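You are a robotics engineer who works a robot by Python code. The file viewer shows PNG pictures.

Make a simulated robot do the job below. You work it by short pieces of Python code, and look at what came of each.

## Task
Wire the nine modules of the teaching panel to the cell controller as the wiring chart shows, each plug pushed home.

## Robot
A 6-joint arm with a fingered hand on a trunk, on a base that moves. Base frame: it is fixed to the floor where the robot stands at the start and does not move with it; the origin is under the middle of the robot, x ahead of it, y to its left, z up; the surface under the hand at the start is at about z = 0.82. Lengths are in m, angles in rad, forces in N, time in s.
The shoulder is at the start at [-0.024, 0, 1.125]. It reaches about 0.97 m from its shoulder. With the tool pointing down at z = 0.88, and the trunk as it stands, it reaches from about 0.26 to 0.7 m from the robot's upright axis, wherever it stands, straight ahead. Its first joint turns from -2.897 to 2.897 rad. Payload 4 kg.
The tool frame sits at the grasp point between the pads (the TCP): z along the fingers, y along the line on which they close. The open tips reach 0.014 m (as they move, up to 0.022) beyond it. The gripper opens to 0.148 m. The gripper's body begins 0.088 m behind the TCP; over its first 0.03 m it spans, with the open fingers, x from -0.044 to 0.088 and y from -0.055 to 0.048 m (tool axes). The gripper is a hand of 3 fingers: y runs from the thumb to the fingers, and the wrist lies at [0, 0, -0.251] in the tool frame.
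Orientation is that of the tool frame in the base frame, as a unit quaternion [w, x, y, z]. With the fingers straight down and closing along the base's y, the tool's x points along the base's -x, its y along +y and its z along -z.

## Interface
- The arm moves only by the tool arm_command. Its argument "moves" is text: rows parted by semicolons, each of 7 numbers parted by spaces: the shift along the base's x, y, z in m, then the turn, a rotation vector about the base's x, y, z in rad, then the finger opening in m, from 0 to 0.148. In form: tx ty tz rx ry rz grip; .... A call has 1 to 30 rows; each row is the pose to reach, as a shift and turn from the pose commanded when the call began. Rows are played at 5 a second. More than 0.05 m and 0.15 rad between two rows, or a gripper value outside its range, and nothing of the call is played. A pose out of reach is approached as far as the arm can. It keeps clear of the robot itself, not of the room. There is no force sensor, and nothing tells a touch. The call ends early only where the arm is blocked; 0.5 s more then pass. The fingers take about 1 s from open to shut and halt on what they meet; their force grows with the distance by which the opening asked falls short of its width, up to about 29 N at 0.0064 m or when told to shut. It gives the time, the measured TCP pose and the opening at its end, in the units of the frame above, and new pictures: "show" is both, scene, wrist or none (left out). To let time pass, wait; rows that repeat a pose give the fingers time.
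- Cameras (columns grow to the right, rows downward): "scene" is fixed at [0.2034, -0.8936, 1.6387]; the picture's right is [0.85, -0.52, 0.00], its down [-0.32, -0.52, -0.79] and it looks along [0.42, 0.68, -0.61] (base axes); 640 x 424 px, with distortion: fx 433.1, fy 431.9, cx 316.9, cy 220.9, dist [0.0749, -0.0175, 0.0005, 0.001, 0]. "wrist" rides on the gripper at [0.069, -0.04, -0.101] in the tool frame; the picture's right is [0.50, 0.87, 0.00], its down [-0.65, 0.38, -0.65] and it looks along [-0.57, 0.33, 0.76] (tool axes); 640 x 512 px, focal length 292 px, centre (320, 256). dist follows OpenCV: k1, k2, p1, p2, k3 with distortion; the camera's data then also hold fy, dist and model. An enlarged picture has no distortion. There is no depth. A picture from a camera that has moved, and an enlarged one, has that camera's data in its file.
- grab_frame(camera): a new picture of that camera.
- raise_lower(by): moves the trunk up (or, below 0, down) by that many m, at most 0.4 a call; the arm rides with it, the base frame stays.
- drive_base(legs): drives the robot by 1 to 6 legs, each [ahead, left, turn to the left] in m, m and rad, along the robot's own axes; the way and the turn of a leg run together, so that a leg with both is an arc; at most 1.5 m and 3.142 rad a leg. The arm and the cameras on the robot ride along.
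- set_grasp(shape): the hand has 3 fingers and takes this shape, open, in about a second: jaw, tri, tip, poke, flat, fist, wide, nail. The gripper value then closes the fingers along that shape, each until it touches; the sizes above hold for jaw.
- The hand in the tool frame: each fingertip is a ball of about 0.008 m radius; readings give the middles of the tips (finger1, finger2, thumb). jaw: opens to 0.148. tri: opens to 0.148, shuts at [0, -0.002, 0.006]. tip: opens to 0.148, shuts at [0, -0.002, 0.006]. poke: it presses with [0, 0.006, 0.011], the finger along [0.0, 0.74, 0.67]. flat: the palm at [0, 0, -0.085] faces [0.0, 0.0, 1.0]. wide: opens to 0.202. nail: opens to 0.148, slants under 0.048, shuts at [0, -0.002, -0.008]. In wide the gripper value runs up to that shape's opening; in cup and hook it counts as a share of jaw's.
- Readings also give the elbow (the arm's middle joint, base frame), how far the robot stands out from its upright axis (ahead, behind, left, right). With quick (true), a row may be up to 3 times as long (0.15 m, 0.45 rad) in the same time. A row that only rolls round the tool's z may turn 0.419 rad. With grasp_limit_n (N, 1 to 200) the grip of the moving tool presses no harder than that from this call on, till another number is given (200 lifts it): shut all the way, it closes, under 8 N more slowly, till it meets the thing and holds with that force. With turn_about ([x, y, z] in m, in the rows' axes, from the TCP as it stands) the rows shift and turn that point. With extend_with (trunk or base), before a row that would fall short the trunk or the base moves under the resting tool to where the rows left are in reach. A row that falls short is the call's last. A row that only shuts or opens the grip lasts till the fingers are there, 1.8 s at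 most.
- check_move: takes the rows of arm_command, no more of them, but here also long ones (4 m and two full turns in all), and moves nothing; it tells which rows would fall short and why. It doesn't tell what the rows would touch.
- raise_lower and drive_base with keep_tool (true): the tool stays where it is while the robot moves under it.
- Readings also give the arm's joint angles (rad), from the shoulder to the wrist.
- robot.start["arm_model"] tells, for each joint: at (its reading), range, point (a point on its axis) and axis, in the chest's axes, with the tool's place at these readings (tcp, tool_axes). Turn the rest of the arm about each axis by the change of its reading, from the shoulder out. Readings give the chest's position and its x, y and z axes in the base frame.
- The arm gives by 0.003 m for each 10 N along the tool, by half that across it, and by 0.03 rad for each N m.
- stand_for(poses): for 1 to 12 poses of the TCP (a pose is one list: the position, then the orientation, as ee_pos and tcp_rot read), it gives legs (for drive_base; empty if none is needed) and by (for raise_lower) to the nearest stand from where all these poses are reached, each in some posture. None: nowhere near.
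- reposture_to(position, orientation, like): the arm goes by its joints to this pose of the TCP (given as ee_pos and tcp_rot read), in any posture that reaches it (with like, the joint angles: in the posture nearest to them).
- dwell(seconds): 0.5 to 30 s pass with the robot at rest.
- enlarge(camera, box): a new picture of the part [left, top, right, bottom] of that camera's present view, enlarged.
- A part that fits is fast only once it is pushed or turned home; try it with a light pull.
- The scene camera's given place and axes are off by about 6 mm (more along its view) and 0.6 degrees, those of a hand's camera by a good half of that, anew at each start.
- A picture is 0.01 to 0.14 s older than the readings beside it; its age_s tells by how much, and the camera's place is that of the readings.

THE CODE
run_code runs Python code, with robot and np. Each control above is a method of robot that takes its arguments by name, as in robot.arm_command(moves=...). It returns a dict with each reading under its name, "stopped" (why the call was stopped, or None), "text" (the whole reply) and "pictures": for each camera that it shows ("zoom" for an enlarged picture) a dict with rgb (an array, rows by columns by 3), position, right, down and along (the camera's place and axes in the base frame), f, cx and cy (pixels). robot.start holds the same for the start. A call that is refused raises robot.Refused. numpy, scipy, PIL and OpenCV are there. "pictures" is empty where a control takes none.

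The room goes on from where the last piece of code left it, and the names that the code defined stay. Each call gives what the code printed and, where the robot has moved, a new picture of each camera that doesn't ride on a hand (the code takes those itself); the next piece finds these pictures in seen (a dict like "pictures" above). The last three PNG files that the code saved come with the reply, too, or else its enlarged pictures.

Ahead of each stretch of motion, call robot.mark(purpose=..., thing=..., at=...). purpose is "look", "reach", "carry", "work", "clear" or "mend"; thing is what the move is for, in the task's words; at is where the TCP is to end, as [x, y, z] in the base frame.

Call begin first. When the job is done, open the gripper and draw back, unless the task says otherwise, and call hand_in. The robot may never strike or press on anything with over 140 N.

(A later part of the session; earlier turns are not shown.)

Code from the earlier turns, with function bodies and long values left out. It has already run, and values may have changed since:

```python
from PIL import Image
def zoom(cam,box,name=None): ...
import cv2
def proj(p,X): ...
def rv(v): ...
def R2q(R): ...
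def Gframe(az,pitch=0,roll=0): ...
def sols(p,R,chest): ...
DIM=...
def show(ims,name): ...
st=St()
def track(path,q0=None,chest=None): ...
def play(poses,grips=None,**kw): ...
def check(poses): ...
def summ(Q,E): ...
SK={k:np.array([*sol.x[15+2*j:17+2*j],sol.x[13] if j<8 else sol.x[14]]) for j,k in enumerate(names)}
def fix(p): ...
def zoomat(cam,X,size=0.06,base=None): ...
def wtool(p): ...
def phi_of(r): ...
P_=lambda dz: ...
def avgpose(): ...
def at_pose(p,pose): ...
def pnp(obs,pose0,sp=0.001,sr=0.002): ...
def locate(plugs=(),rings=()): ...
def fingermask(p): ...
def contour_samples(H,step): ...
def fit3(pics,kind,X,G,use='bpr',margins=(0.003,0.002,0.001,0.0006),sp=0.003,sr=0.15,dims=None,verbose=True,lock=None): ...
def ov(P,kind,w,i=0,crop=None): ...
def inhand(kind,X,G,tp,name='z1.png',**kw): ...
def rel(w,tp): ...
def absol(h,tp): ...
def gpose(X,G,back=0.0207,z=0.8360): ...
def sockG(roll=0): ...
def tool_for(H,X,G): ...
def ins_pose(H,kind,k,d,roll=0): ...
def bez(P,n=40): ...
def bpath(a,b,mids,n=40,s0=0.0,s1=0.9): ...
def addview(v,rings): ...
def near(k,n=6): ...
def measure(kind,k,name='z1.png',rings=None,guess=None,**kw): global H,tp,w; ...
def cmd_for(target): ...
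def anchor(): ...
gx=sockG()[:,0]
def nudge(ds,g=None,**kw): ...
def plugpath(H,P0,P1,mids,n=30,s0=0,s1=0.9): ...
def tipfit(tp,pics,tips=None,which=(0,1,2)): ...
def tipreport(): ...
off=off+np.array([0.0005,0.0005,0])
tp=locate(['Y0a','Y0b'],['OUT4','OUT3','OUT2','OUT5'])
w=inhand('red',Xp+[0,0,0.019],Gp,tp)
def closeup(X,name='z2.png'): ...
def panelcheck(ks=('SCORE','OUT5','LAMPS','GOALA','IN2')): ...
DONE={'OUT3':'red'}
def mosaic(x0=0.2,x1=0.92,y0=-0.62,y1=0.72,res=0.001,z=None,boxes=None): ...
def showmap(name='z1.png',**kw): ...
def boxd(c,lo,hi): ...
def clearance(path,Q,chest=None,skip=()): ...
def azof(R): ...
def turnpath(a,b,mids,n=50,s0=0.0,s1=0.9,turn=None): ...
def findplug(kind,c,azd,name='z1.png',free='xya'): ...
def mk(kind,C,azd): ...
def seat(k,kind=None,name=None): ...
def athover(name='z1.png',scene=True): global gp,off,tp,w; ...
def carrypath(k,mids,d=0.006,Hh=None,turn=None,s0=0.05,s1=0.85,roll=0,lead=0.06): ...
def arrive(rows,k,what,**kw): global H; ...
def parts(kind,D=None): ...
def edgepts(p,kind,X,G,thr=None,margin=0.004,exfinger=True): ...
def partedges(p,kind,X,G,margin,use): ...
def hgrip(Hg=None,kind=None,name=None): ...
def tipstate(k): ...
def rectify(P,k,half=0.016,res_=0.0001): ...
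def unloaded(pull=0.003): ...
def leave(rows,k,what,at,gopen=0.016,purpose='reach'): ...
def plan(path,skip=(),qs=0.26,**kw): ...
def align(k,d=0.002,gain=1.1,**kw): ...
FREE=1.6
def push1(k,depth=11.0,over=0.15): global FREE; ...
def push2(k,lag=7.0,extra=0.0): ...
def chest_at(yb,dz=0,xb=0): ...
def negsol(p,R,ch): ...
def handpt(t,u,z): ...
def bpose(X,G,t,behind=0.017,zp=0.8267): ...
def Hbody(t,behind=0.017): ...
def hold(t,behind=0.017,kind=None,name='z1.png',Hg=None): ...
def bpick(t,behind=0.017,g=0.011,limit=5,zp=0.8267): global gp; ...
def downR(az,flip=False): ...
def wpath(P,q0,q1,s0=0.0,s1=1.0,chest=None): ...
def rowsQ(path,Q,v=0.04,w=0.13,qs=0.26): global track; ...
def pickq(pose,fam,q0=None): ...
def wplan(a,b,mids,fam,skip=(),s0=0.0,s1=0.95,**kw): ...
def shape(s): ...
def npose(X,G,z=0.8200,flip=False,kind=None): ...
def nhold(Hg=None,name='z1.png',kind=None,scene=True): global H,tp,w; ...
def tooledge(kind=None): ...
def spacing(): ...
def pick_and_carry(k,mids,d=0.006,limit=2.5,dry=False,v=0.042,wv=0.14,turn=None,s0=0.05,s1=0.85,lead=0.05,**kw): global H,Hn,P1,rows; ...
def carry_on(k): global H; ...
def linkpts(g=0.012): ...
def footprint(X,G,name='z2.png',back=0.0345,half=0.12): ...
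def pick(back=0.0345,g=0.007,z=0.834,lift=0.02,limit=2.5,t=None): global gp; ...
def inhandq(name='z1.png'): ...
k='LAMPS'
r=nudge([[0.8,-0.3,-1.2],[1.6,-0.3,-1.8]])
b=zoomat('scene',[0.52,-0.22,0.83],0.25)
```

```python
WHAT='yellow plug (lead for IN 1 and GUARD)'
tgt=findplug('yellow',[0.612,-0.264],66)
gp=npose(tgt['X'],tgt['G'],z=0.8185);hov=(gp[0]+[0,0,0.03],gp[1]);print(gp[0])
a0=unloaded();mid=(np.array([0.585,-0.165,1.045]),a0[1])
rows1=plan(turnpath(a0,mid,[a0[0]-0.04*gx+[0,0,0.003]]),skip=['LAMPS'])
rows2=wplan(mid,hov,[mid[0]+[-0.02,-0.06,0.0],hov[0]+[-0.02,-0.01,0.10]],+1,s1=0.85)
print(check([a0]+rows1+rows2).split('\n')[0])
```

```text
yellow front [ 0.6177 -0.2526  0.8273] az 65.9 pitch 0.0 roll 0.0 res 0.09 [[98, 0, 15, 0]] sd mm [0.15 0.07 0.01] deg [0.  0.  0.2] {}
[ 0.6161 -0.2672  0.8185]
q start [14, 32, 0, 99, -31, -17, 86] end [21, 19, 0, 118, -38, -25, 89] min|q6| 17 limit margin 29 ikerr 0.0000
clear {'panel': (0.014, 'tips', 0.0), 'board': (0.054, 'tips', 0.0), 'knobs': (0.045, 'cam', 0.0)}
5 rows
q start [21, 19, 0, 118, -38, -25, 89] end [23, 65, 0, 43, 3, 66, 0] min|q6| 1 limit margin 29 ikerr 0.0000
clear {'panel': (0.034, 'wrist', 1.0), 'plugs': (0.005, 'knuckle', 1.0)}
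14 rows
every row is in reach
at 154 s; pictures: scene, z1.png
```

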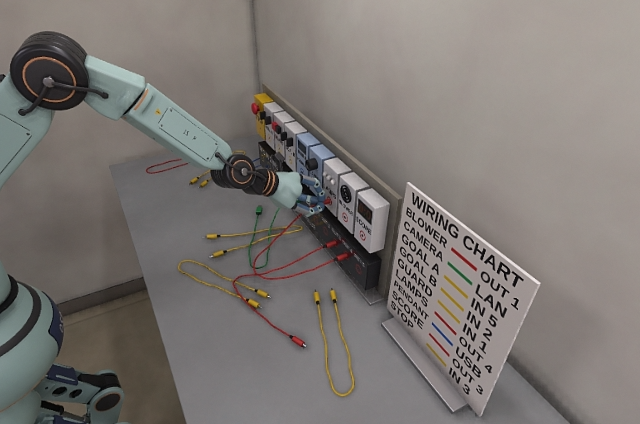

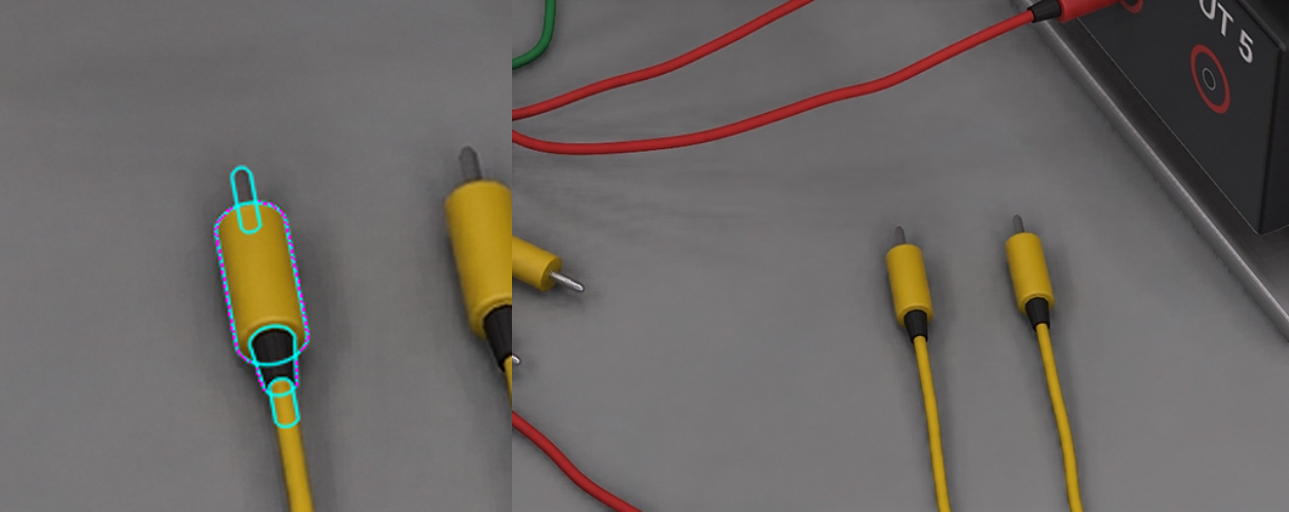

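```python
ax_=Gframe(tgt['a'])[:,0]
hov=(gp[0]+[0,0,0.03]-0.032*ax_,gp[1])
rows2=wplan(mid,hov,[mid[0]+[-0.02,-0.08,0.0],hov[0]+[-0.03,-0.02,0.10]],+1,s1=0.85)
leave(rows1,'LAMPS',WHAT,gp[0],gopen=0.018)
im0=seat('LAMPS')
robot.arm_command.__doc__
shape('nail')
def narrow(n,g1,g0=0.148):
    out=[];g=g0
    for i in range(n):
        step=min(0.028,max(0.0035,(g-g1)*0.45));g=max(g1,g-step)
        if g-g1<0.003: g=g1
        out.append(g)
    return out
gs=narrow(len(rows2),0.026);print(np.round(gs,3))
r=play(rows2,gs,grasp_limit_n=200);print(r['fingertips'])
athover()
ps=zoomat('scene',st.p+[0,0,0.03],0.14);show([cv2.resize(ps['rgb'],(773,512)),im0],'z2.png')
```

```text
q start [21, 19, 0, 118, -38, -25, 89] end [25, 65, 0, 43, 4, 66, -2] min|q6| 1 limit margin 29 ikerr 0.0000
clear {'panel': (0.044, 'wrist', 1.0), 'plugs': (0.027, 'knuckle', 1.0)}
14 rows
t 155.1 stopped: None pos [ 0.6894 -0.1357  1.017 ] err mm [0.5 0.9 1.5] deg [-0.11 -0.32  0.16] gap 0.0077 q [14, 32, 0, 100, -31, -18, 86]
t 157.1 stopped: None pos [ 0.5837 -0.1651  1.0464] err mm [-1.3 -0.1  1.4] deg [-0.06 -0.33  0.06] gap 0.0185 q [21, 19, 0, 119, -39, -25, 89]
LAMPS front gap mm -0.00 [100, 0, 5, 0]
t 158.0 stopped: None pos [ 0.5839 -0.1651  1.0461] err mm [-1.1 -0.1  1.1] deg [-0.17 -0.21 -0.03] gap 0.1403 q [21, 19, 0, 119, -39, -25, 89]
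[[0.0704, 0.0402, 0.0068], [-0.0702, 0.0403, 0.0065], [-0.0001, -0.0811, 0.0058]]
[0.12  0.092 0.064 0.047 0.037 0.032 0.026 0.026 0.026 0.026 0.026 0.026 0.026 0.026]
t 161.4 stopped: None pos [ 0.6006 -0.2969  0.8489] err mm [-2.4 -0.5  0.4] deg [ 0.16 -0.03 -0.24] gap 0.0259 q [25, 63, 0, 45, 4, 64, -3]
[[0.0181, 0.0111, -0.0073], [-0.0182, 0.0111, -0.0079], [0.0003, -0.0204, -0.0081]]
yellow front [ 0.6175 -0.2519  0.8273] az 66.0 pitch 0.0 roll -0.0 res 0.03 [[166, 0, 30, 0]] sd mm [0.08 0.06 0.01] deg [0.  0.  0.2] {}
yellow front [ 0.6176 -0.2525  0.8273] az 65.9 pitch 0.0 roll -0.0 res 0.07 [[74, 0, 14, 0]] sd mm [0.16 0.07 0.01] deg [0.  0.  0.2] {}
yellow front [ 0.6176 -0.2524  0.8273] az 66.0 pitch 0.0 roll -0.0 res 0.04 [[166, 0, 31, 0]] sd mm [0.08 0.06 0.01] deg [0.  0.  0.2] {}
true-cmd [-1.4 -0.8  0.6]
tips rel plug mm [[-29.4, -14.9, 29.2], [-65.7, -14.7, 29.7], [-47.1, 16.7, 30.0]]
at 161 s; pictures: scene, z1.png, z2.png
```

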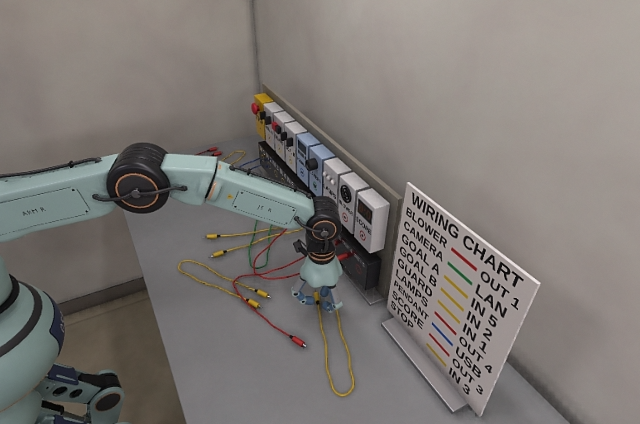

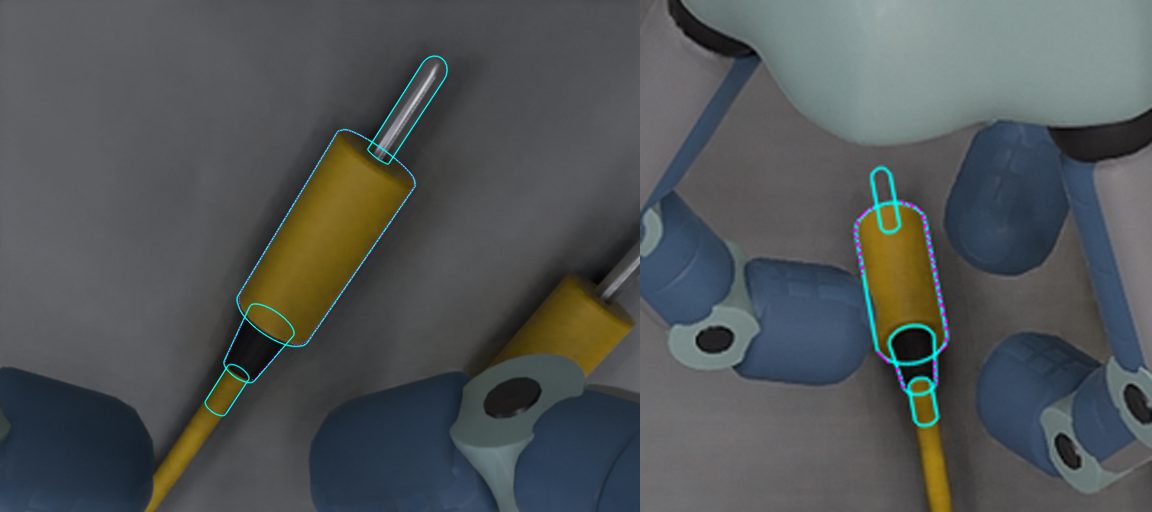

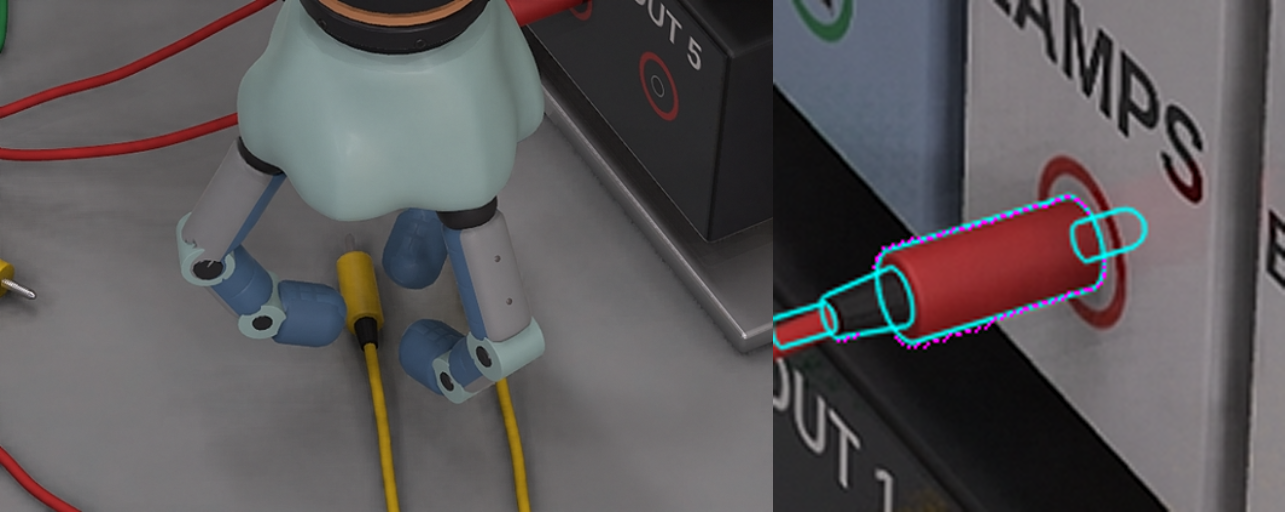

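```python
from scipy.interpolate import CubicSpline
def nailR(az,pitch=0.0,flip=False):
    G=Gframe(az,pitch);R=np.stack([G[:,0],-G[:,1],-G[:,2]],1)
    return R@rv([0,0,np.pi]) if flip else R
def spath(W,n=90,flip=False):
    W=np.array(W,float);d=np.r_[0,np.cumsum(np.linalg.norm(np.diff(W[:,:3],axis=0),axis=1)+0.0005*np.abs(np.diff(W[:,3])))]
    from scipy.interpolate import PchipInterpolator
    s=np.linspace(0,d[-1],n);P=CubicSpline(d,W[:,:3],bc_type='natural')(s);A=PchipInterpolator(d,W[:,3:])(s)
    return [(p,nailR(np.radians(a_[0]),np.radians(a_[1]),flip)) for p,a_ in zip(P,A)]
gp=npose(w['X'],w['G'],z=0.8185);ax_=Gframe(w['a'])[:,0]
PB=lambda dz,bk:(gp[0]+off+[0,0,dz]-bk*ax_,gp[1])
r=play([PB(0.018,0.017),PB(0.007,0.004),PB(0.002,0),PB(0,0)]);print(r['fingertips'])
r=play([PB(0,0)],[0.0],grasp_limit_n=5);print(r['fingertips'])
robot.mark(purpose='carry',thing='yellow lead: lift it clear and lay it in front of IN 1 and GUARD',at=[0.60,0.28,0.822])
r=play([PB(0.005,0),PB(0.013,0.008),PB(0.021,0.02),PB(0.03,0.032)]);print(r['fingertips'])
H=(np.array([0.014,-0.0043,-0.0065]),np.diag([1.,-1,-1]));i0=tooledge();show([i0],'z1.png')
az0=np.degrees(w['a'])
W=[[*st.p,az0,0],[0.595,-0.31,1.0,45,10],[0.59,-0.315,1.2,15,35],[0.585,-0.31,1.39,-5,52],[0.56,-0.22,1.48,-4,55],[0.55,-0.03,1.495,0,55],[0.595,0.15,1.48,5,55],[0.635,0.205,1.445,5,55]]
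rows=plan(spath(W),v=0.045,w=0.142);print(check(rows).split('\n')[0])
```

```text
t 162.4 stopped: None pos [ 0.6177 -0.2658  0.8196] err mm [0.3 0.4 1.1] deg [ 0.16 -0.03  0.21] gap 0.0261 q [23, 67, 0, 43, 3, 63, 0]
[[0.0181, 0.0111, -0.0073], [-0.0183, 0.0098, -0.0085], [0.0003, -0.0204, -0.0081]]
t 163.2 stopped: None pos [ 0.6177 -0.2656  0.8196] err mm [0.3 0.6 1.1] deg [0.1  0.06 0.21] gap 0.0197 q [23, 67, 0, 44, 3, 63, 0]
[[0.0151, 0.0087, -0.0087], [-0.0152, 0.0093, -0.0077], [0.0, -0.018, -0.0081]]
t 164.5 stopped: None pos [ 0.6046 -0.2954  0.848 ] err mm [ 0.2 -0.  -0.5] deg [ 0.06 -0.1   0.11] gap 0.0176 q [25, 64, 0, 45, 4, 65, -3]
[[0.0128, 0.0097, -0.009], [-0.013, 0.0078, -0.0096], [-0.0003, -0.017, -0.0079]]
centre in tool (y fixed) [-1.1 -5.1 -8.6] axis [ 0.99  0.06 -0.09] [74, 25, 13, 0]
q start [25, 64, 0, 44, 4, 65, -3] end [-26, 14, 0, 54, -23, 54, 113] min|q6| 53 limit margin 41 ikerr 0.0000
clear {'panel': (0.043, 'wrist', 0.0), 'plugs': (0.025, 'knuckle', 0.0)}
28 rows
every row is in reach
at 165 s; pictures: scene, z1.png
```

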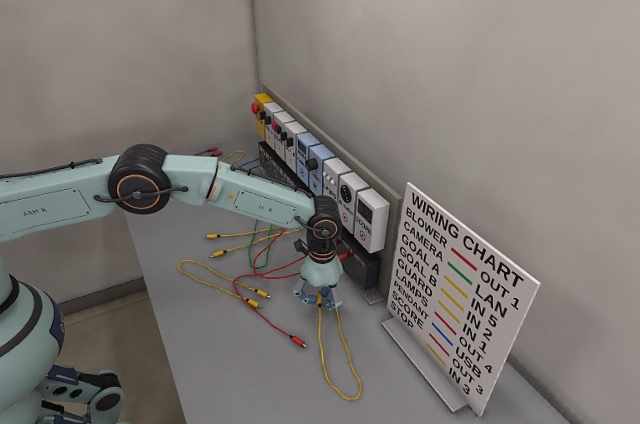

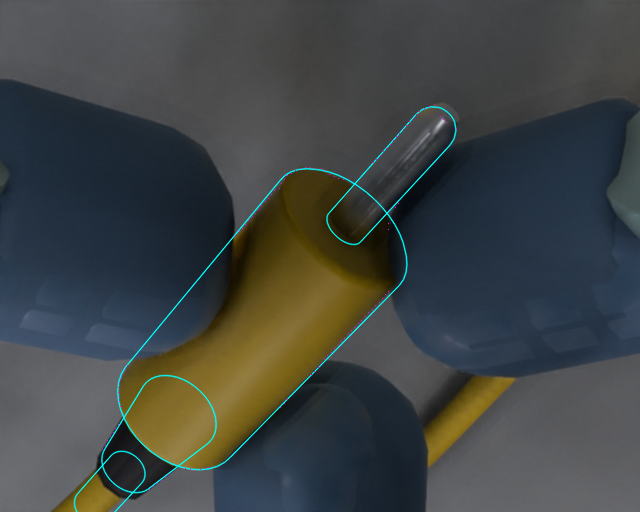

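```python
r=play(rows);print(r['fingertips'])
i1=tooledge()
ps=zoomat('scene',[0.635,0.205,0.90],0.3);show([i1,cv2.resize(ps['rgb'],(773,512))],'z1.png')
P=fix(ps)
for z_ in(0.82,0.87,0.92): print(z_,proj(P,np.array([0.635,0.205,z_]))*773/640+[640,0])
```

```text
t 170.5 stopped: None pos [0.6353 0.2047 1.4447] err mm [ 0.3 -0.3 -0.3] deg [ 0.02  0.08 -0.08] gap 0.0 q [-26, 14, 0, 54, -23, 54, 114]
[[0.0069, 0.0036, -0.0063], [-0.0066, 0.0041, -0.0082], [0.0004, -0.0083, -0.0084]]
centre in tool (y fixed) [ 0.2 -4.2 -6.7] axis [ 1.   -0.01  0.03] [4, 0, 6, 0]
0.82 [1036.5408  365.1352]
0.87 [1029.024  297.188]
0.92 [1021.1662  226.1589]
at 170 s; pictures: scene, z1.png
```

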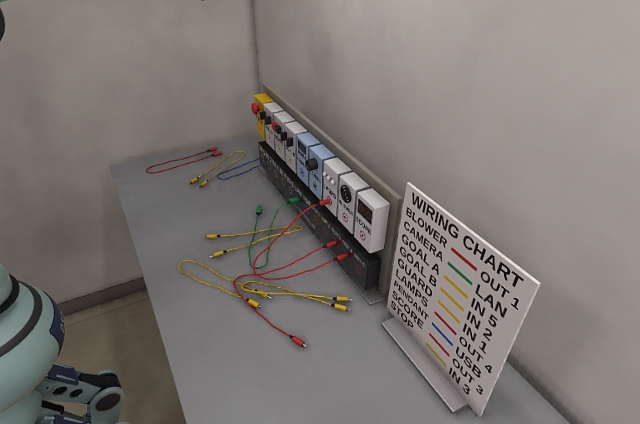

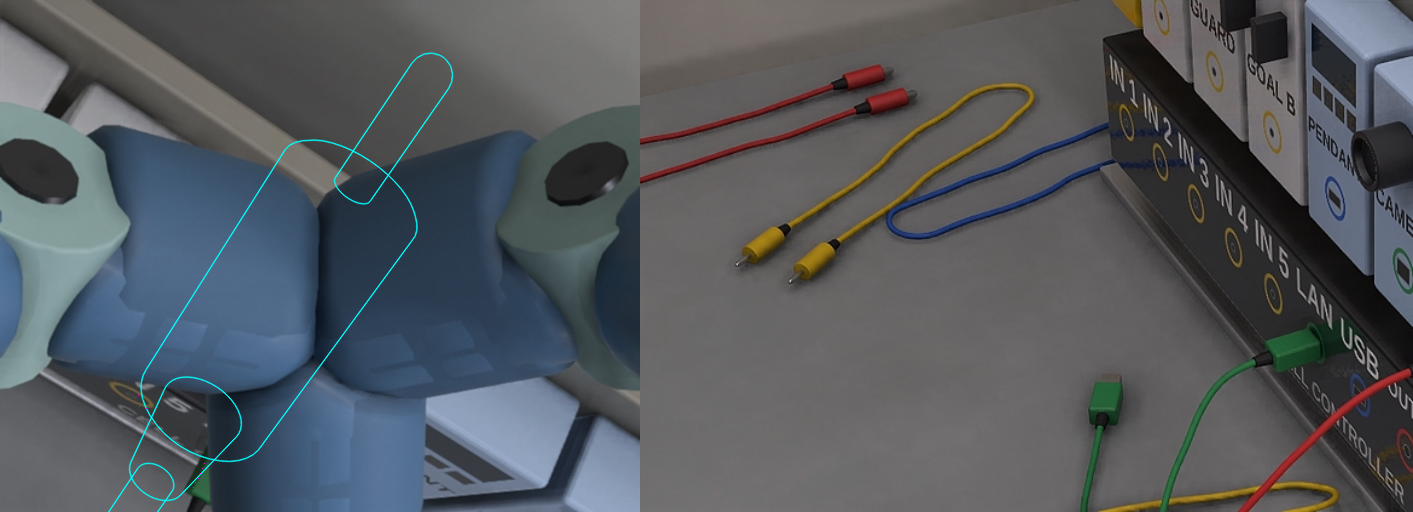

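```python
showmap('z1.png',y0=-0.58,y1=0.75,x0=0.22,x1=0.95)
b=zoomat('scene',[0.55,-0.24,0.83],0.2);Image.fromarray(b['rgb']).save('z2.png')
c=zoom('wrist',[0,0,640,512]);Image.fromarray(c['rgb']).save('z3.png')
```

```text
at 170 s; pictures: z1.png, z2.png, z3.png
```

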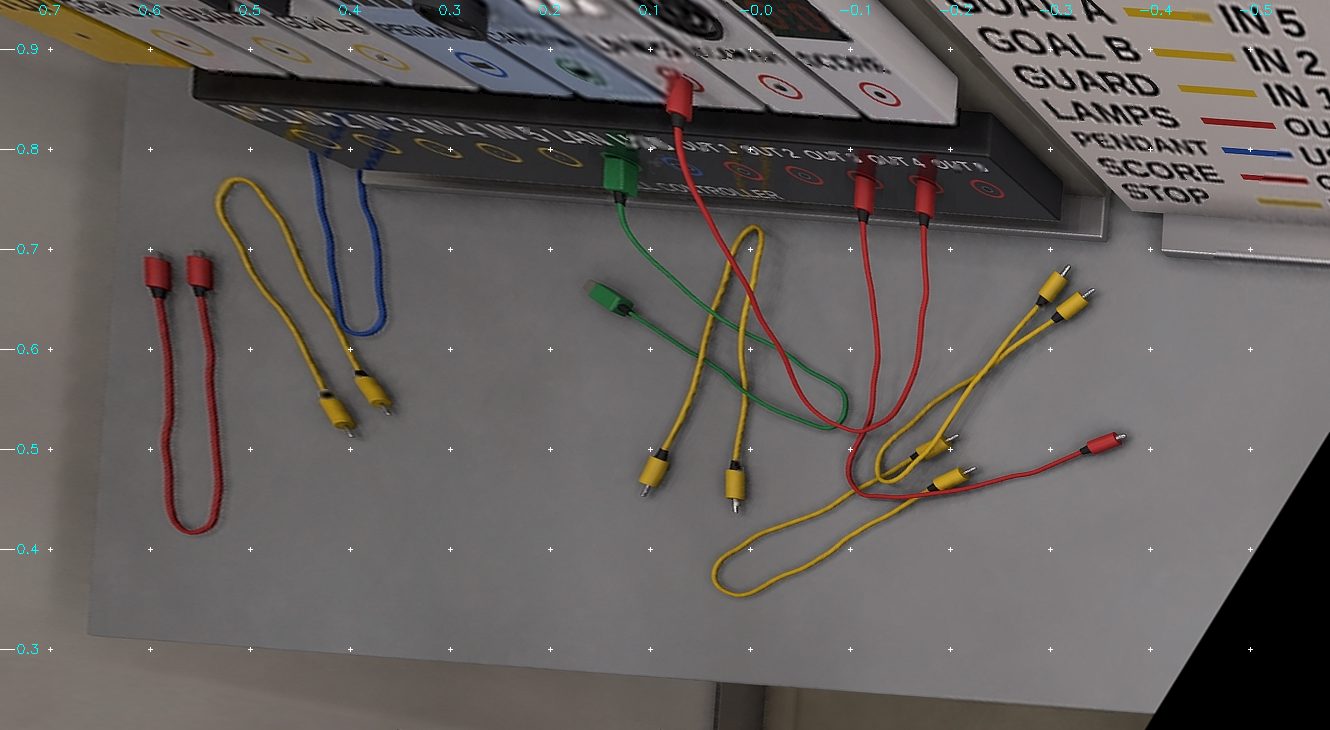

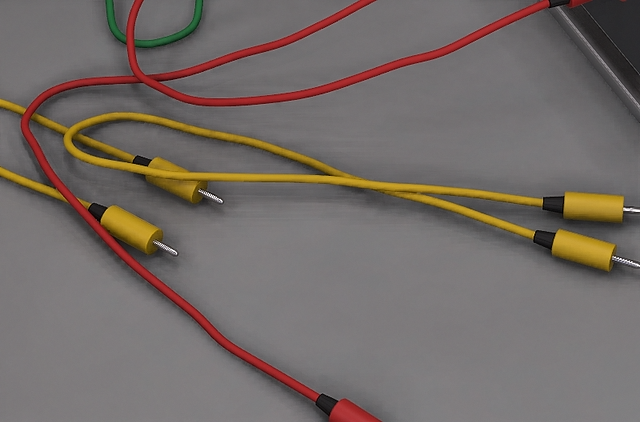

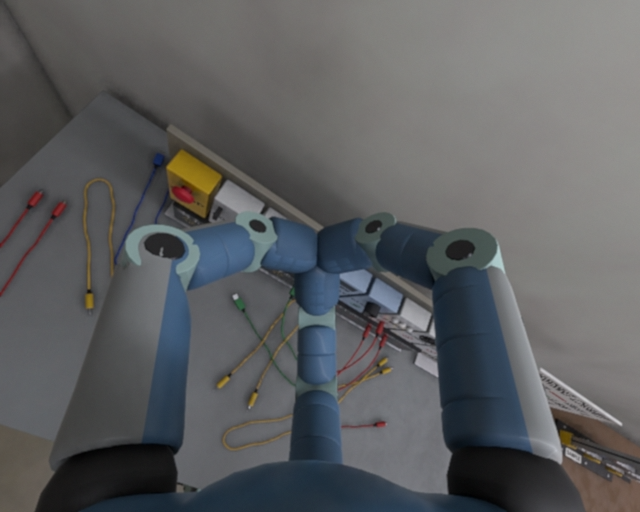

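```python
ya=findplug('yellow',[0.665,-0.302],-35,name='z2.png')
tgt=findplug('yellow',[0.645,-0.325],-48)
FING={'thumb':90.,'finger1':-30.,'finger2':-150.}
def topR(az,pitch=0.0,single='finger1',side=1):
    """three-point grip from above; 'single' finger on the plug's left (side=1) or right; rear finger on the relief"""
    psi=np.radians(side*90-FING[single]-side*6.4);G=Gframe(az,pitch)@rv([0,0,psi]);return np.stack([G[:,0],-G[:,1],-G[:,2]],1)
def tpose(X,az,single='finger1',side=1,z=0.833,kind=None):
    kind=kind or tgt['kind'];G=Gframe(az);p=X-(DIM[kind]['L']-0.0075)*G[:,0]-side*0.0031*G[:,1];p[2]=z;return p,topR(az,0,single,side)
Gb=Gframe(tgt['a']);print('other plug in this plug frame',np.round(Gb.T@(ya['X']-tgt['X'])*1000,1),np.round(Gb.T@(ya['X']-0.028*ya['G'][:,0]-tgt['X'])*1000,1))
gp=tpose(tgt['X'],tgt['a']);print(gp[0])
for yb in(0,-0.05,-0.08):
    ch=chest_at(yb);S=[q for q in sols(*gp,ch) if q[5]>0];print(yb,[np.round(np.degrees(q)).astype(int).tolist() for q in S])
    if S: clearance([gp,gp],[S[0],S[0]],chest=ch)
print(robot.stand_for(poses=[list(map(float,np.r_[gp[0],R2q(gp[1])]))])['text'])
```

```text
yellow front [ 0.6746 -0.3113  0.8273] az -37.3 pitch -0.0 roll -0.0 res 0.09 [[108, 0, 30, 0]] sd mm [0.1  0.11 0.01] deg [0.  0.  0.3] {}
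yellow front [ 0.6531 -0.3332  0.8273] az -52.3 pitch -0.0 roll -0.0 res 0.08 [[110, 0, 27, 0]] sd mm [0.08 0.1  0.01] deg [0.  0.  0.3] {}
other plug in this plug frame [-4.2 30.4  0. ] [-31.3  23.2   0. ]
[ 0.6381 -0.3189  0.833 ]
0 []
-0.05 [[22, 74, 0, 27, 3, 73, 6]]
clear {'panel': (0.009, 'wrist', 0.0), 'board': (0.049, 'wrist', 0.0), 'chart': (0.027, 'wrist', 0.0), 'plugs': (0.03, 'cam', 1.0)}
-0.08 [[20, 69, 0, 37, 3, 68, 8]]
clear {'panel': (0.01, 'wrist', 0.0), 'board': (0.05, 'wrist', 0.0), 'chart': (0.026, 'wrist', 1.0), 'plugs': (0.03, 'cam', 1.0)}
legs: [[0.15, -0.075, 0.0]]
by: 0.0
at 170 s; pictures: scene, z2.png, z1.png
```

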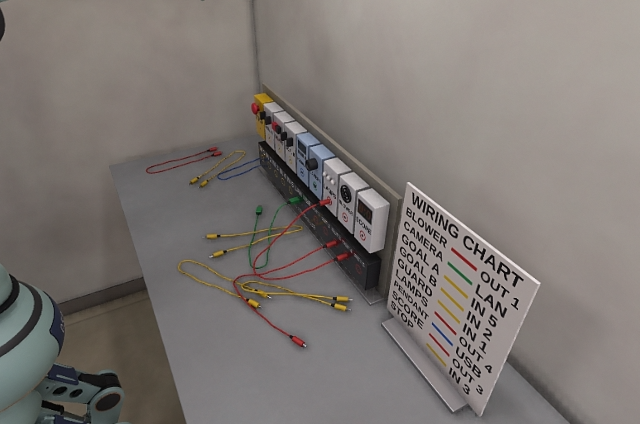

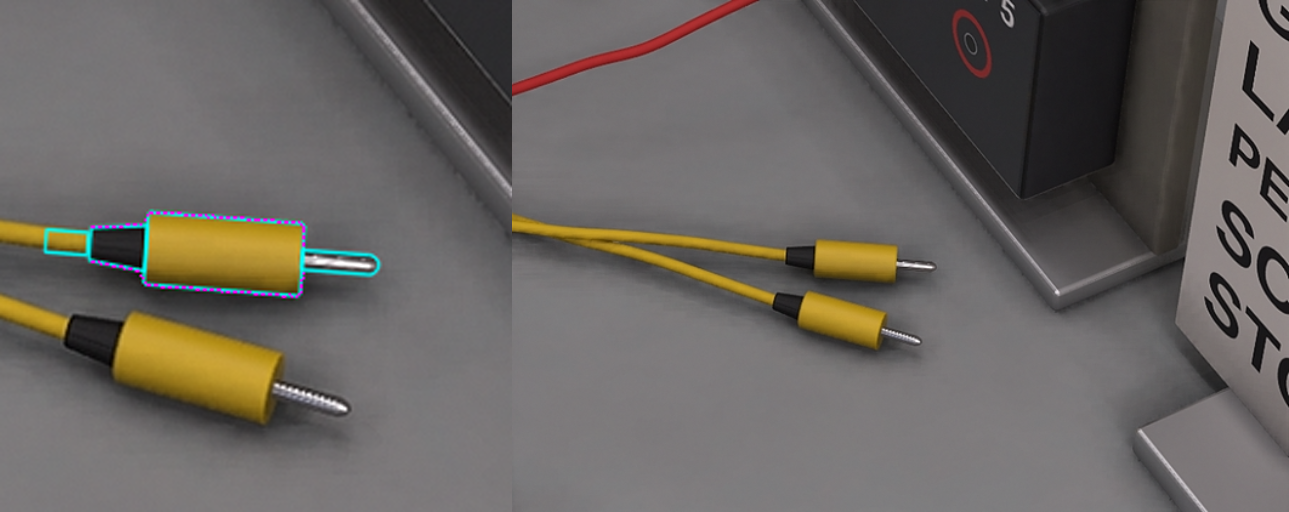

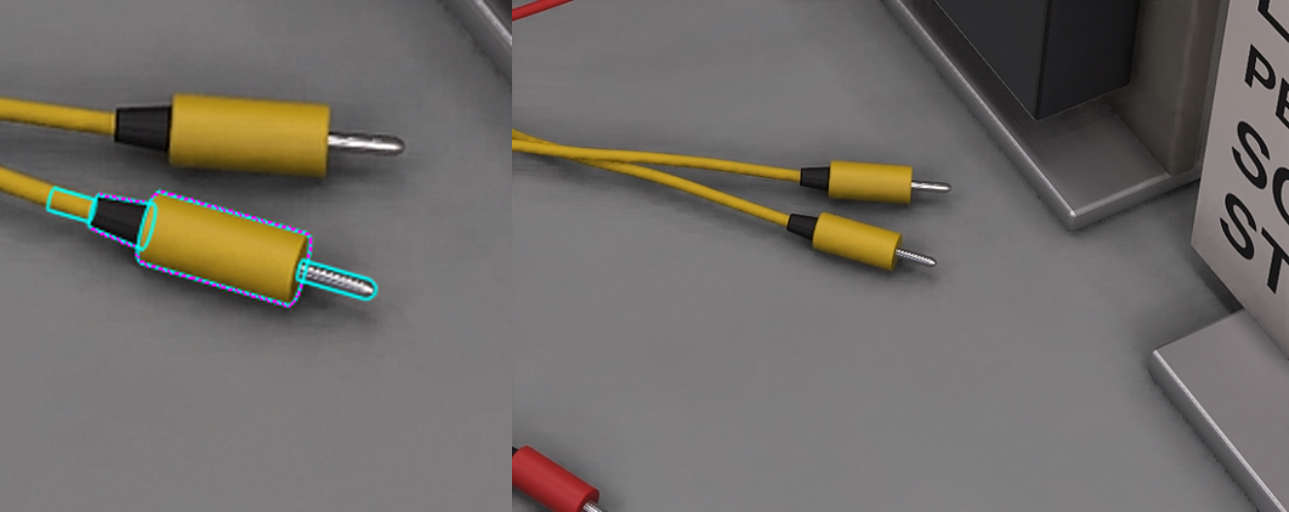

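```python
def lean(pose,X,az,phi,lat=0.0):
    G=Gframe(az);piv=X-0.014*G[:,1];piv[2]=0.8283;Rr=rv(G[:,0]*phi);return piv+Rr@(pose[0]-piv)+lat*G[:,1],Rr@pose[1]
g0=lean(gp,tgt['X'],tgt['a'],np.radians(12),-0.003);Gb=Gframe(tgt['a'])
hov=(g0[0]+[0,0,0.024]+0.010*Gb[:,1],g0[1])
for ps_ in(g0,hov):
    q=pickq(ps_,+1);print(np.round(np.degrees(q)).astype(int));clearance([ps_,ps_],[q,q])
a=(st.p,st.R);rows=wplan(a,hov,[[0.56,0.0,1.35],[0.54,-0.31,1.15],hov[0]+[-0.03,-0.01,0.10]],+1,s1=0.85,v=0.046,w=0.14)
print(check(rows+[g0]).split('\n')[0])
```

```text
[30 72  0 31 16 66 -7]
clear {'panel': (0.029, 'knuckle', 0.0), 'chart': (0.05, 'palm', 1.0), 'plugs': (0.046, 'knuckle', 0.0)}
[29 71  0 29 16 69 -5]
clear {'panel': (0.022, 'knuckle', 1.0), 'chart': (0.046, 'knuckle', 1.0), 'plugs': (0.04, 'knuckle', 0.0)}
q start [-26, 14, 0, 54, -23, 54, 113] end [29, 71, 0, 29, 16, 69, -5] min|q6| 54 limit margin 27 ikerr 0.0000
clear {'panel': (0.022, 'knuckle', 1.0), 'chart': (0.046, 'knuckle', 1.0), 'plugs': (0.04, 'knuckle', 1.0)}
20 rows
every row is in reach
at 170 s; pictures: scene
```

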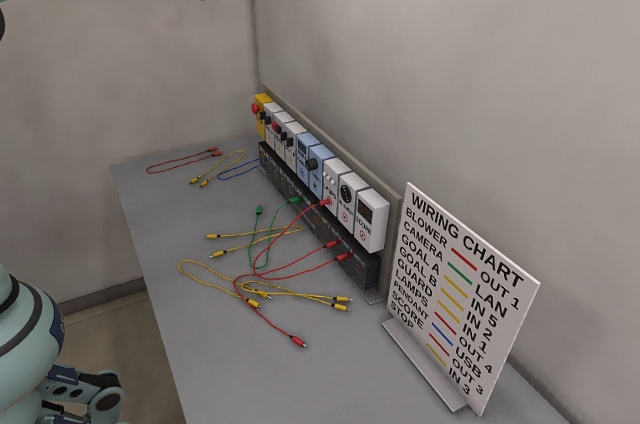

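```python
robot.mark(purpose='mend',thing=WHAT+': pick it up again after it fell',at=[float(x) for x in g0[0]])
shape('jaw')
def narrow(n,g1,g0=0.148):
    out=[];g=g0
    for i in range(n):
        step=min(0.022,max(0.0032,(g-g1)*0.33));g=max(g1,g-step)
        if g-g1<0.003: g=g1
        out.append(g)
    return out
gs=narrow(len(rows),0.022);print(np.round(gs,3))
r=play(rows,gs,grasp_limit_n=200);print(r['fingertips'])
athover()
ps=zoomat('scene',st.p+[0,0,0.03],0.2);show([cv2.resize(ps['rgb'],(773,512))],'z2.png')
```

```text
t 171.4 stopped: None pos [0.6354 0.2043 1.4449] err mm [ 0.4 -0.7 -0.1] deg [ 0.12  0.08 -0.03] gap 0.1359 q [-26, 14, 0, 54, -23, 54, 114]
[[0.0671, 0.0391, 0.0082], [-0.0668, 0.0398, 0.0069], [0.0001, -0.0776, 0.0071]]
[0.126 0.104 0.082 0.062 0.049 0.04  0.034 0.03  0.027 0.022 0.022 0.022 0.022 0.022 0.022 0.022 0.022 0.022 0.022 0.022]
t 175.9 stopped: None pos [ 0.6424 -0.315   0.8591] err mm [-0.3  0.3 -0.1] deg [0.06 0.13 0.17] gap 0.023 q [29, 71, 0, 29, 16, 69, -5]
[[0.0167, 0.0089, 0.0064], [-0.0155, 0.0092, 0.0055], [-0.0001, -0.0188, 0.0064]]
yellow front [ 0.6528 -0.3322  0.8273] az -52.4 pitch -0.0 roll 0.0 res 0.05 [[142, 0, 22, 0]] sd mm [0.1  0.06 0.01] deg [0.  0.  0.2] {}
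yellow front [ 0.6529 -0.3333  0.8273] az -52.4 pitch -0.0 roll 0.0 res 0.07 [[73, 0, 26, 0]] sd mm [0.12 0.11 0.01] deg [0.  0.  0.3] {}
yellow front [ 0.6529 -0.3331  0.8273] az -52.5 pitch -0.0 roll 0.0 res 0.06 [[143, 0, 22, 0]] sd mm [0.08 0.06 0.01] deg [0.  0.  0.2] {}
true-cmd [-0.1 -0.3  0.7]
tips rel plug mm [[-18.8, 22.3, 30.3], [-5.5, -6.6, 25.1], [-37.3, -3.7, 24.8]]
at 176 s; pictures: scene, z1.png, z2.png
```

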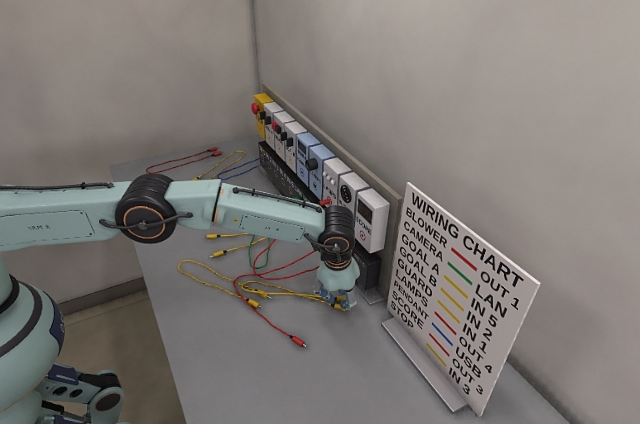

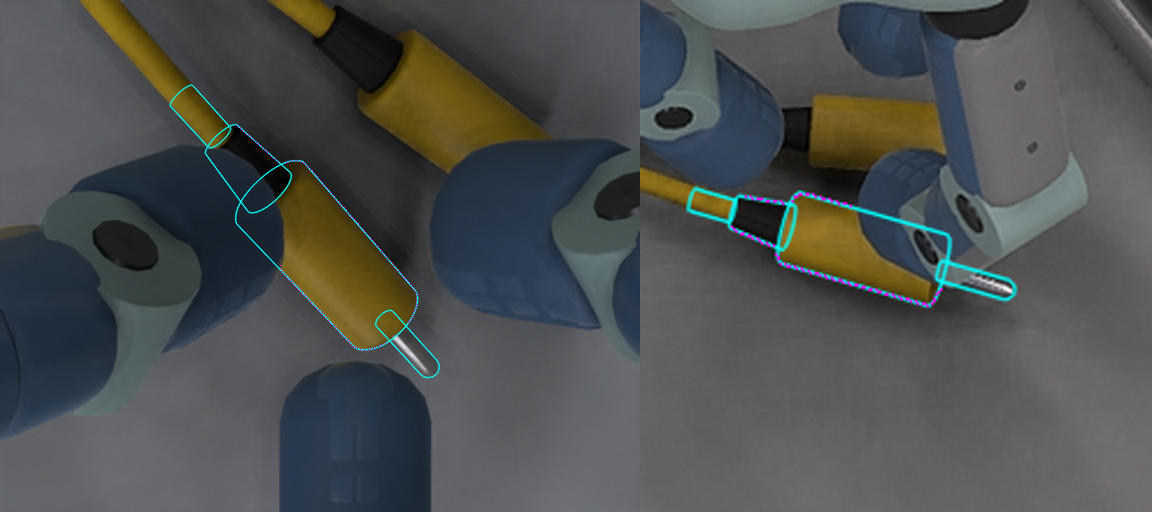

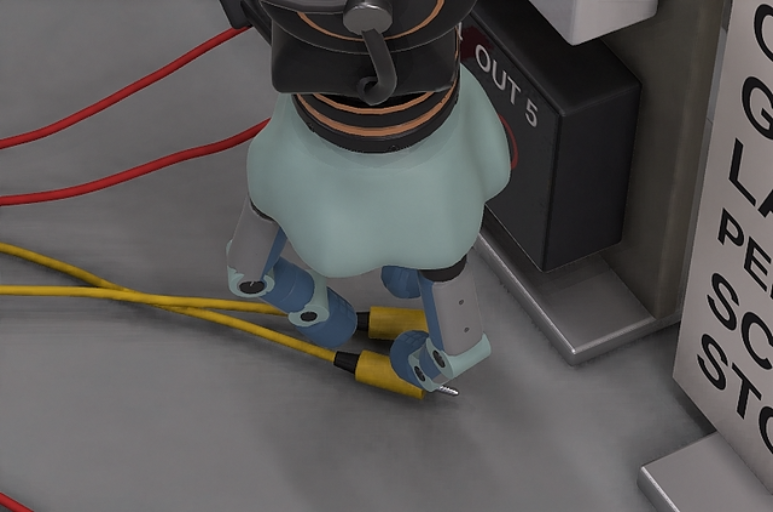

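```python
lat=Gb[:,1];dv=0.062*np.array([np.cos(np.radians(203)),np.sin(np.radians(203)),0])
rows=[(g0[0]+off+[0,0,dz]+l_*lat,g0[1]) for dz,l_ in((0.013,0.010),(0.006,0.004),(0.0015,-0.001))]
for f_ in(0.08,0.25,0.5,0.75,0.93,1.0):
    p_,R_=lean(gp,tgt['X'],tgt['a'],np.radians(12)*max(0,1-f_*1.25),-0.003);rows.append((p_+off+dv*f_+[0,0,0.0015],R_))
Q,E=track(rows);summ(Q,E);clearance(rows,Q)
r=play(rows);print(r['fingertips'])
tgt['X']=tgt['X']+dv
athover(scene=False)
```

```text
q start [29, 72, 0, 28, 16, 69, -5] end [30, 66, 0, 44, 4, 64, -3] min|q6| 64 limit margin 26 ikerr 0.0000
clear {'panel': (0.022, 'knuckle', 0.0), 'chart': (0.046, 'knuckle', 0.0), 'plugs': (0.039, 'knuckle', 0.0)}
t 178.2 stopped: None pos [ 0.5784 -0.3439  0.8352] err mm [-0.3  0.8  0.7] deg [0.2  0.12 0.16] gap 0.0227 q [30, 65, 0, 44, 4, 64, -3]
[[0.0159, 0.0095, 0.0061], [-0.0171, 0.009, 0.0056], [0.0, -0.0185, 0.0046]]
yellow front [ 0.5922 -0.3592  0.8273] az -61.6 pitch -0.0 roll -0.0 res 0.09 [[112, 0, 40, 0]] sd mm [0.18 0.1  0.01] deg [0.  0.  0.2] {}
yellow front [ 0.5922 -0.3592  0.8273] az -61.6 pitch -0.0 roll -0.0 res 0.10 [[112, 0, 40, 0]] sd mm [0.18 0.1  0.01] deg [0.  0.  0.2] {}
true-cmd [-0.6 -0.1  0.3]
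tips rel plug mm [[-20.1, 13.0, 1.4], [-2.5, -14.9, 1.9], [-34.9, -15.6, 3.0]]
at 178 s; pictures: scene, z1.png
```

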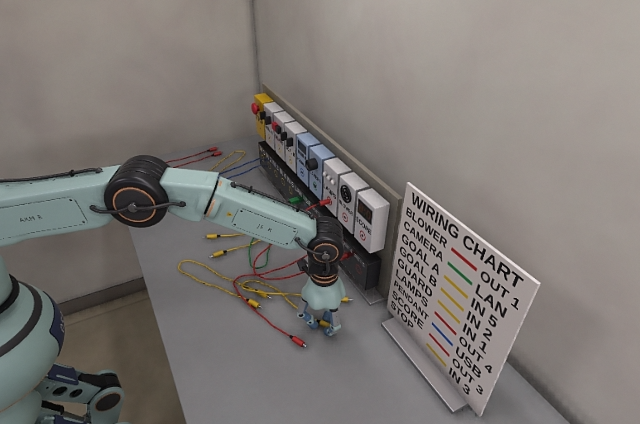

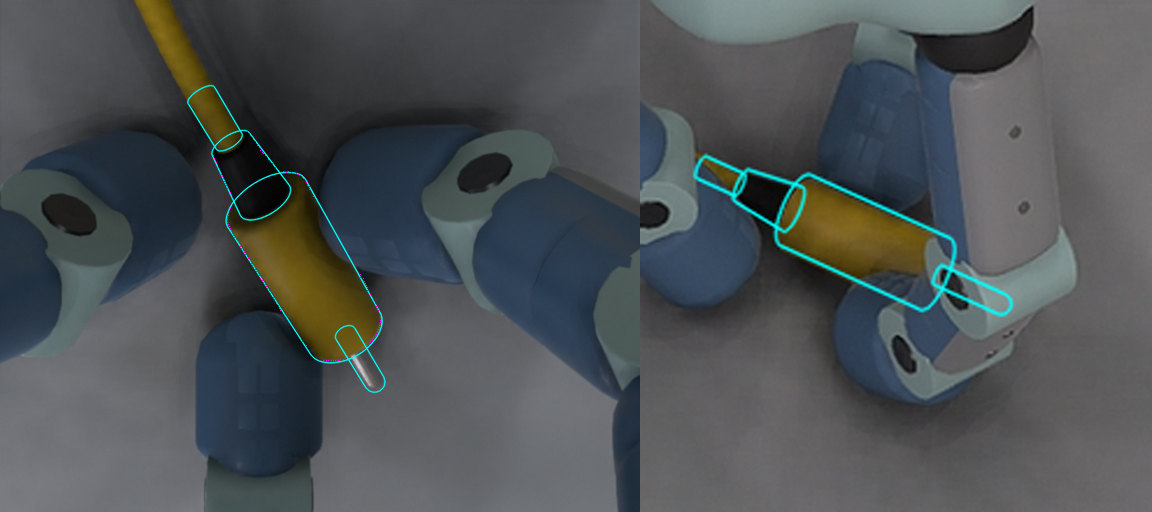

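```python
azn=w['a']+np.radians(3);gp=tpose(w['X']-0.001*w['G'][:,0],azn)
r=play([P_(0.0005),P_(0)]);
r=play([P_(0)],[0.0],grasp_limit_n=5);print(r['fingertips'])
robot.mark(purpose='carry',thing='yellow lead: lift it clear and lay it in front of IN 1 and GUARD',at=[0.60,0.28,0.835])
r=play([P_(z_) for z_ in(0.005,0.014,0.03,0.05)]);print(r['fingertips'])
def Htop(single='finger1',side=1,kind=None):
    kind=kind or tgt['kind'];X=np.array([0,0,0.8272]);p,R=tpose(X,0.0,single,side,z=0.8343,kind=kind);return R.T@(X-p),R.T
def tophold(Hg,kind=None,lock=(1,),name=None):
    kind=kind or tgt['kind'];P=wtool(zoom('wrist',[250,180,385,288]))
    w_=fit3([P],kind,Hg[0],Hg[1],use='bpr',margins=(0.004,0.003,0.002,0.001,0.0006),sr=0.2,verbose=False,lock=list(lock))
    n=[len(e) for e in w_['E'][0]];Gt=w_['G'];up=-np.array([0,0,1.]);lf=np.cross(up,Gt[:,0]);lf/=np.linalg.norm(lf);Gt=np.stack([Gt[:,0],lf,np.cross(Gt[:,0],lf)],1)
    print('tips rel plug mm',np.round((np.array(st.r['fingertips'])-w_['X'])@Gt*1000,1).tolist(),'front in tool',np.round(w_['X']*1000,1),'axis',np.round(Gt[:,0],3),n)
    im=ov(P,kind,w_,0)
    if name: show([im],name)
    return (w_['X'],Gt),im,n[0]>25
Ht,i0,ok=tophold(Htop(),name='z1.png')
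```

```text
t 179.0 stopped: None pos [ 0.5795 -0.3433  0.8359] err mm [ 0.5 -0.9  2.9] deg [-0.26 -0.    0.31] gap 0.0219 q [30, 65, 0, 45, 4, 63, 4]
t 179.9 stopped: None pos [ 0.5798 -0.3429  0.8357] err mm [ 0.8 -0.5  2.7] deg [-0.05  0.1   0.05] gap 0.0152 q [30, 65, 0, 45, 4, 64, 4]
[[0.0131, 0.0071, 0.0063], [-0.012, 0.0057, 0.005], [-0.0002, -0.0139, 0.005]]
t 181.3 stopped: None pos [ 0.5786 -0.3417  0.8834] err mm [-0.4  0.7  0.4] deg [-0.05  0.1   0.21] gap 0.0146 q [30, 61, 0, 45, 4, 67, 4]
[[0.0144, 0.0068, 0.006], [-0.012, 0.0057, 0.005], [-0.0002, -0.0139, 0.005]]
tips rel plug mm [[-21.7, 12.5, 4.4], [-11.9, -12.0, 5.6], [-34.6, -9.3, 5.2]] front in tool [-5.9 21.3 10.9] axis [-0.412  0.911  0.02 ] [101, 38, 20, 0]
at 181 s; pictures: scene, z1.png
```

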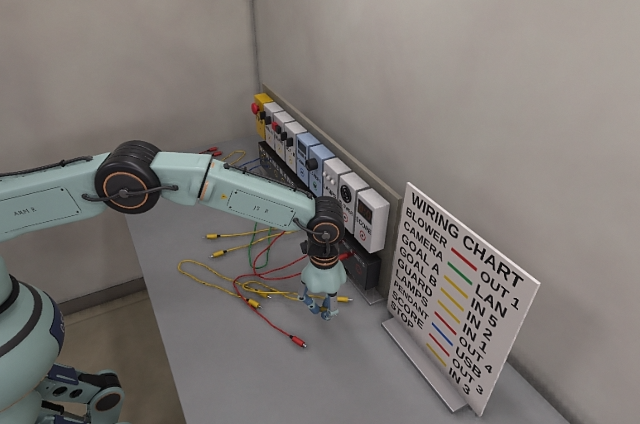

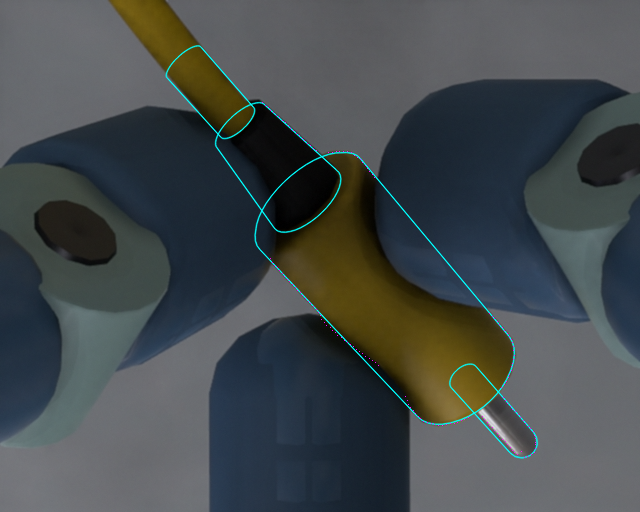

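```python
tp=avgpose();X,G=absol(Ht,tp)
p=zoomat('wrist',X-0.012*G[:,0],0.065);ps=zoomat('scene',X);Pw,Ps=at_pose(p,tp),fix(ps)
for pics in([Pw],[Pw,Ps]):
    w_=fit3(pics,'yellow',X,G,use='bpr',margins=(0.003,0.002,0.001,0.0006),sr=0.2)
    print([np.round(w_['G'].T@(tp[0]+tp[1]@np.array(t_)-w_['X'])*1000,1).tolist() for t_ in st.r['fingertips']])
show([ov(Pw,'yellow',w_,0),ov(Ps,'yellow',w_,1,80)],'z1.png')
```

```text
yellow front [ 0.5928 -0.3595  0.8725] az -59.1 pitch -1.1 roll -0.1 res 0.05 [[110, 37, 20, 0]] sd mm [0.4  0.2  0.47] deg [0.  0.8 0.4] {}
[[-21.6, 12.5, 4.4], [-11.8, -12.0, 5.6], [-34.5, -9.3, 5.1]]
yellow front [ 0.5927 -0.359   0.873 ] az -59.8 pitch -2.7 roll -0.1 res 0.09 [[108, 36, 19, 0], [13, 21, 7, 0]] sd mm [0.15 0.08 0.18] deg [0.  0.4 0.2] {}
[[-21.3, 12.1, 3.3], [-11.2, -12.3, 4.8], [-34.0, -9.9, 3.7]]
at 181 s; pictures: z1.png
```

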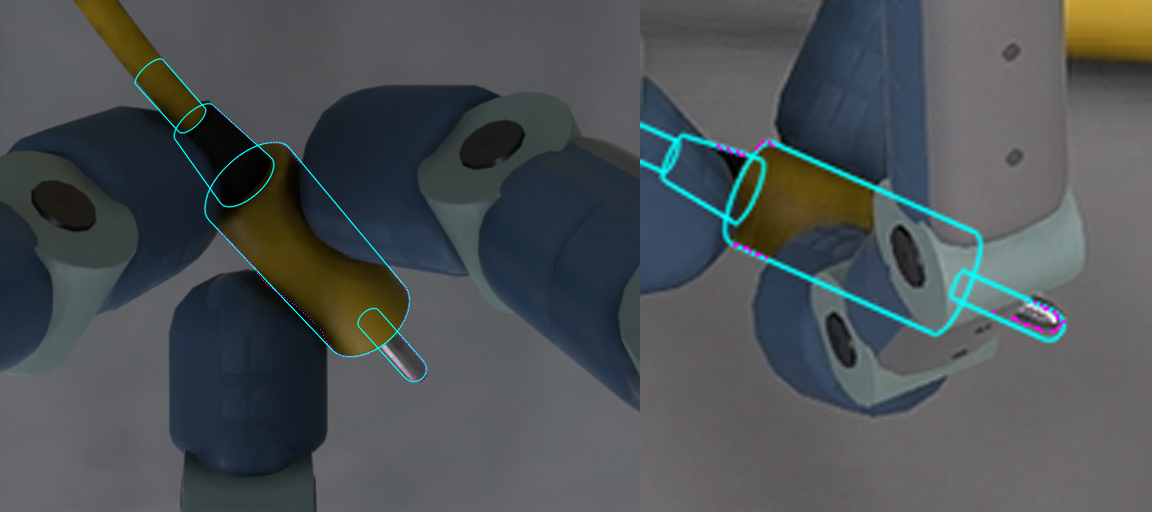

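```python
def spath2(W,Rf,n=90):
    from scipy.interpolate import PchipInterpolator
    W=np.array(W,float);d=np.r_[0,np.cumsum(np.linalg.norm(np.diff(W[:,:3],axis=0),axis=1)+0.0005*np.abs(np.diff(W[:,3])))]
    s=np.linspace(0,d[-1],n);P=CubicSpline(d,W[:,:3],bc_type='natural')(s);A=PchipInterpolator(d,W[:,3:])(s)
    return [(p,Rf(np.radians(a_[0]),np.radians(a_[1]))) for p,a_ in zip(P,A)]
azd=np.degrees(azn)
rows=plan(spath2([[*st.p,azd,0],[0.578,-0.335,0.95,azd+5,6],[0.578,-0.325,1.04,azd+14,20]],topR),v=0.045,w=0.142)
r=play(rows);Ht,i1,ok=tophold(Ht);show([i0,i1],'z1.png')
```

```text
q start [30, 61, 0, 45, 4, 67, 4] end [27, 34, 0, 74, -4, 47, -3] min|q6| 47 limit margin 43 ikerr 0.0000
clear {}
6 rows
t 182.8 stopped: None pos [ 0.5767 -0.3261  1.0413] err mm [-1.3 -1.1  1.3] deg [0.19 0.24 0.02] gap 0.0137 q [27, 34, 0, 74, -3, 47, -4]
tips rel plug mm [[-23.0, 13.1, 6.4], [-13.4, -10.0, 6.8], [-36.4, -8.5, 6.9]] front in tool [-6.5 22.6 13.3] axis [-0.391  0.92   0.04 ] [86, 38, 20, 0]
at 183 s; pictures: scene, z1.png
```

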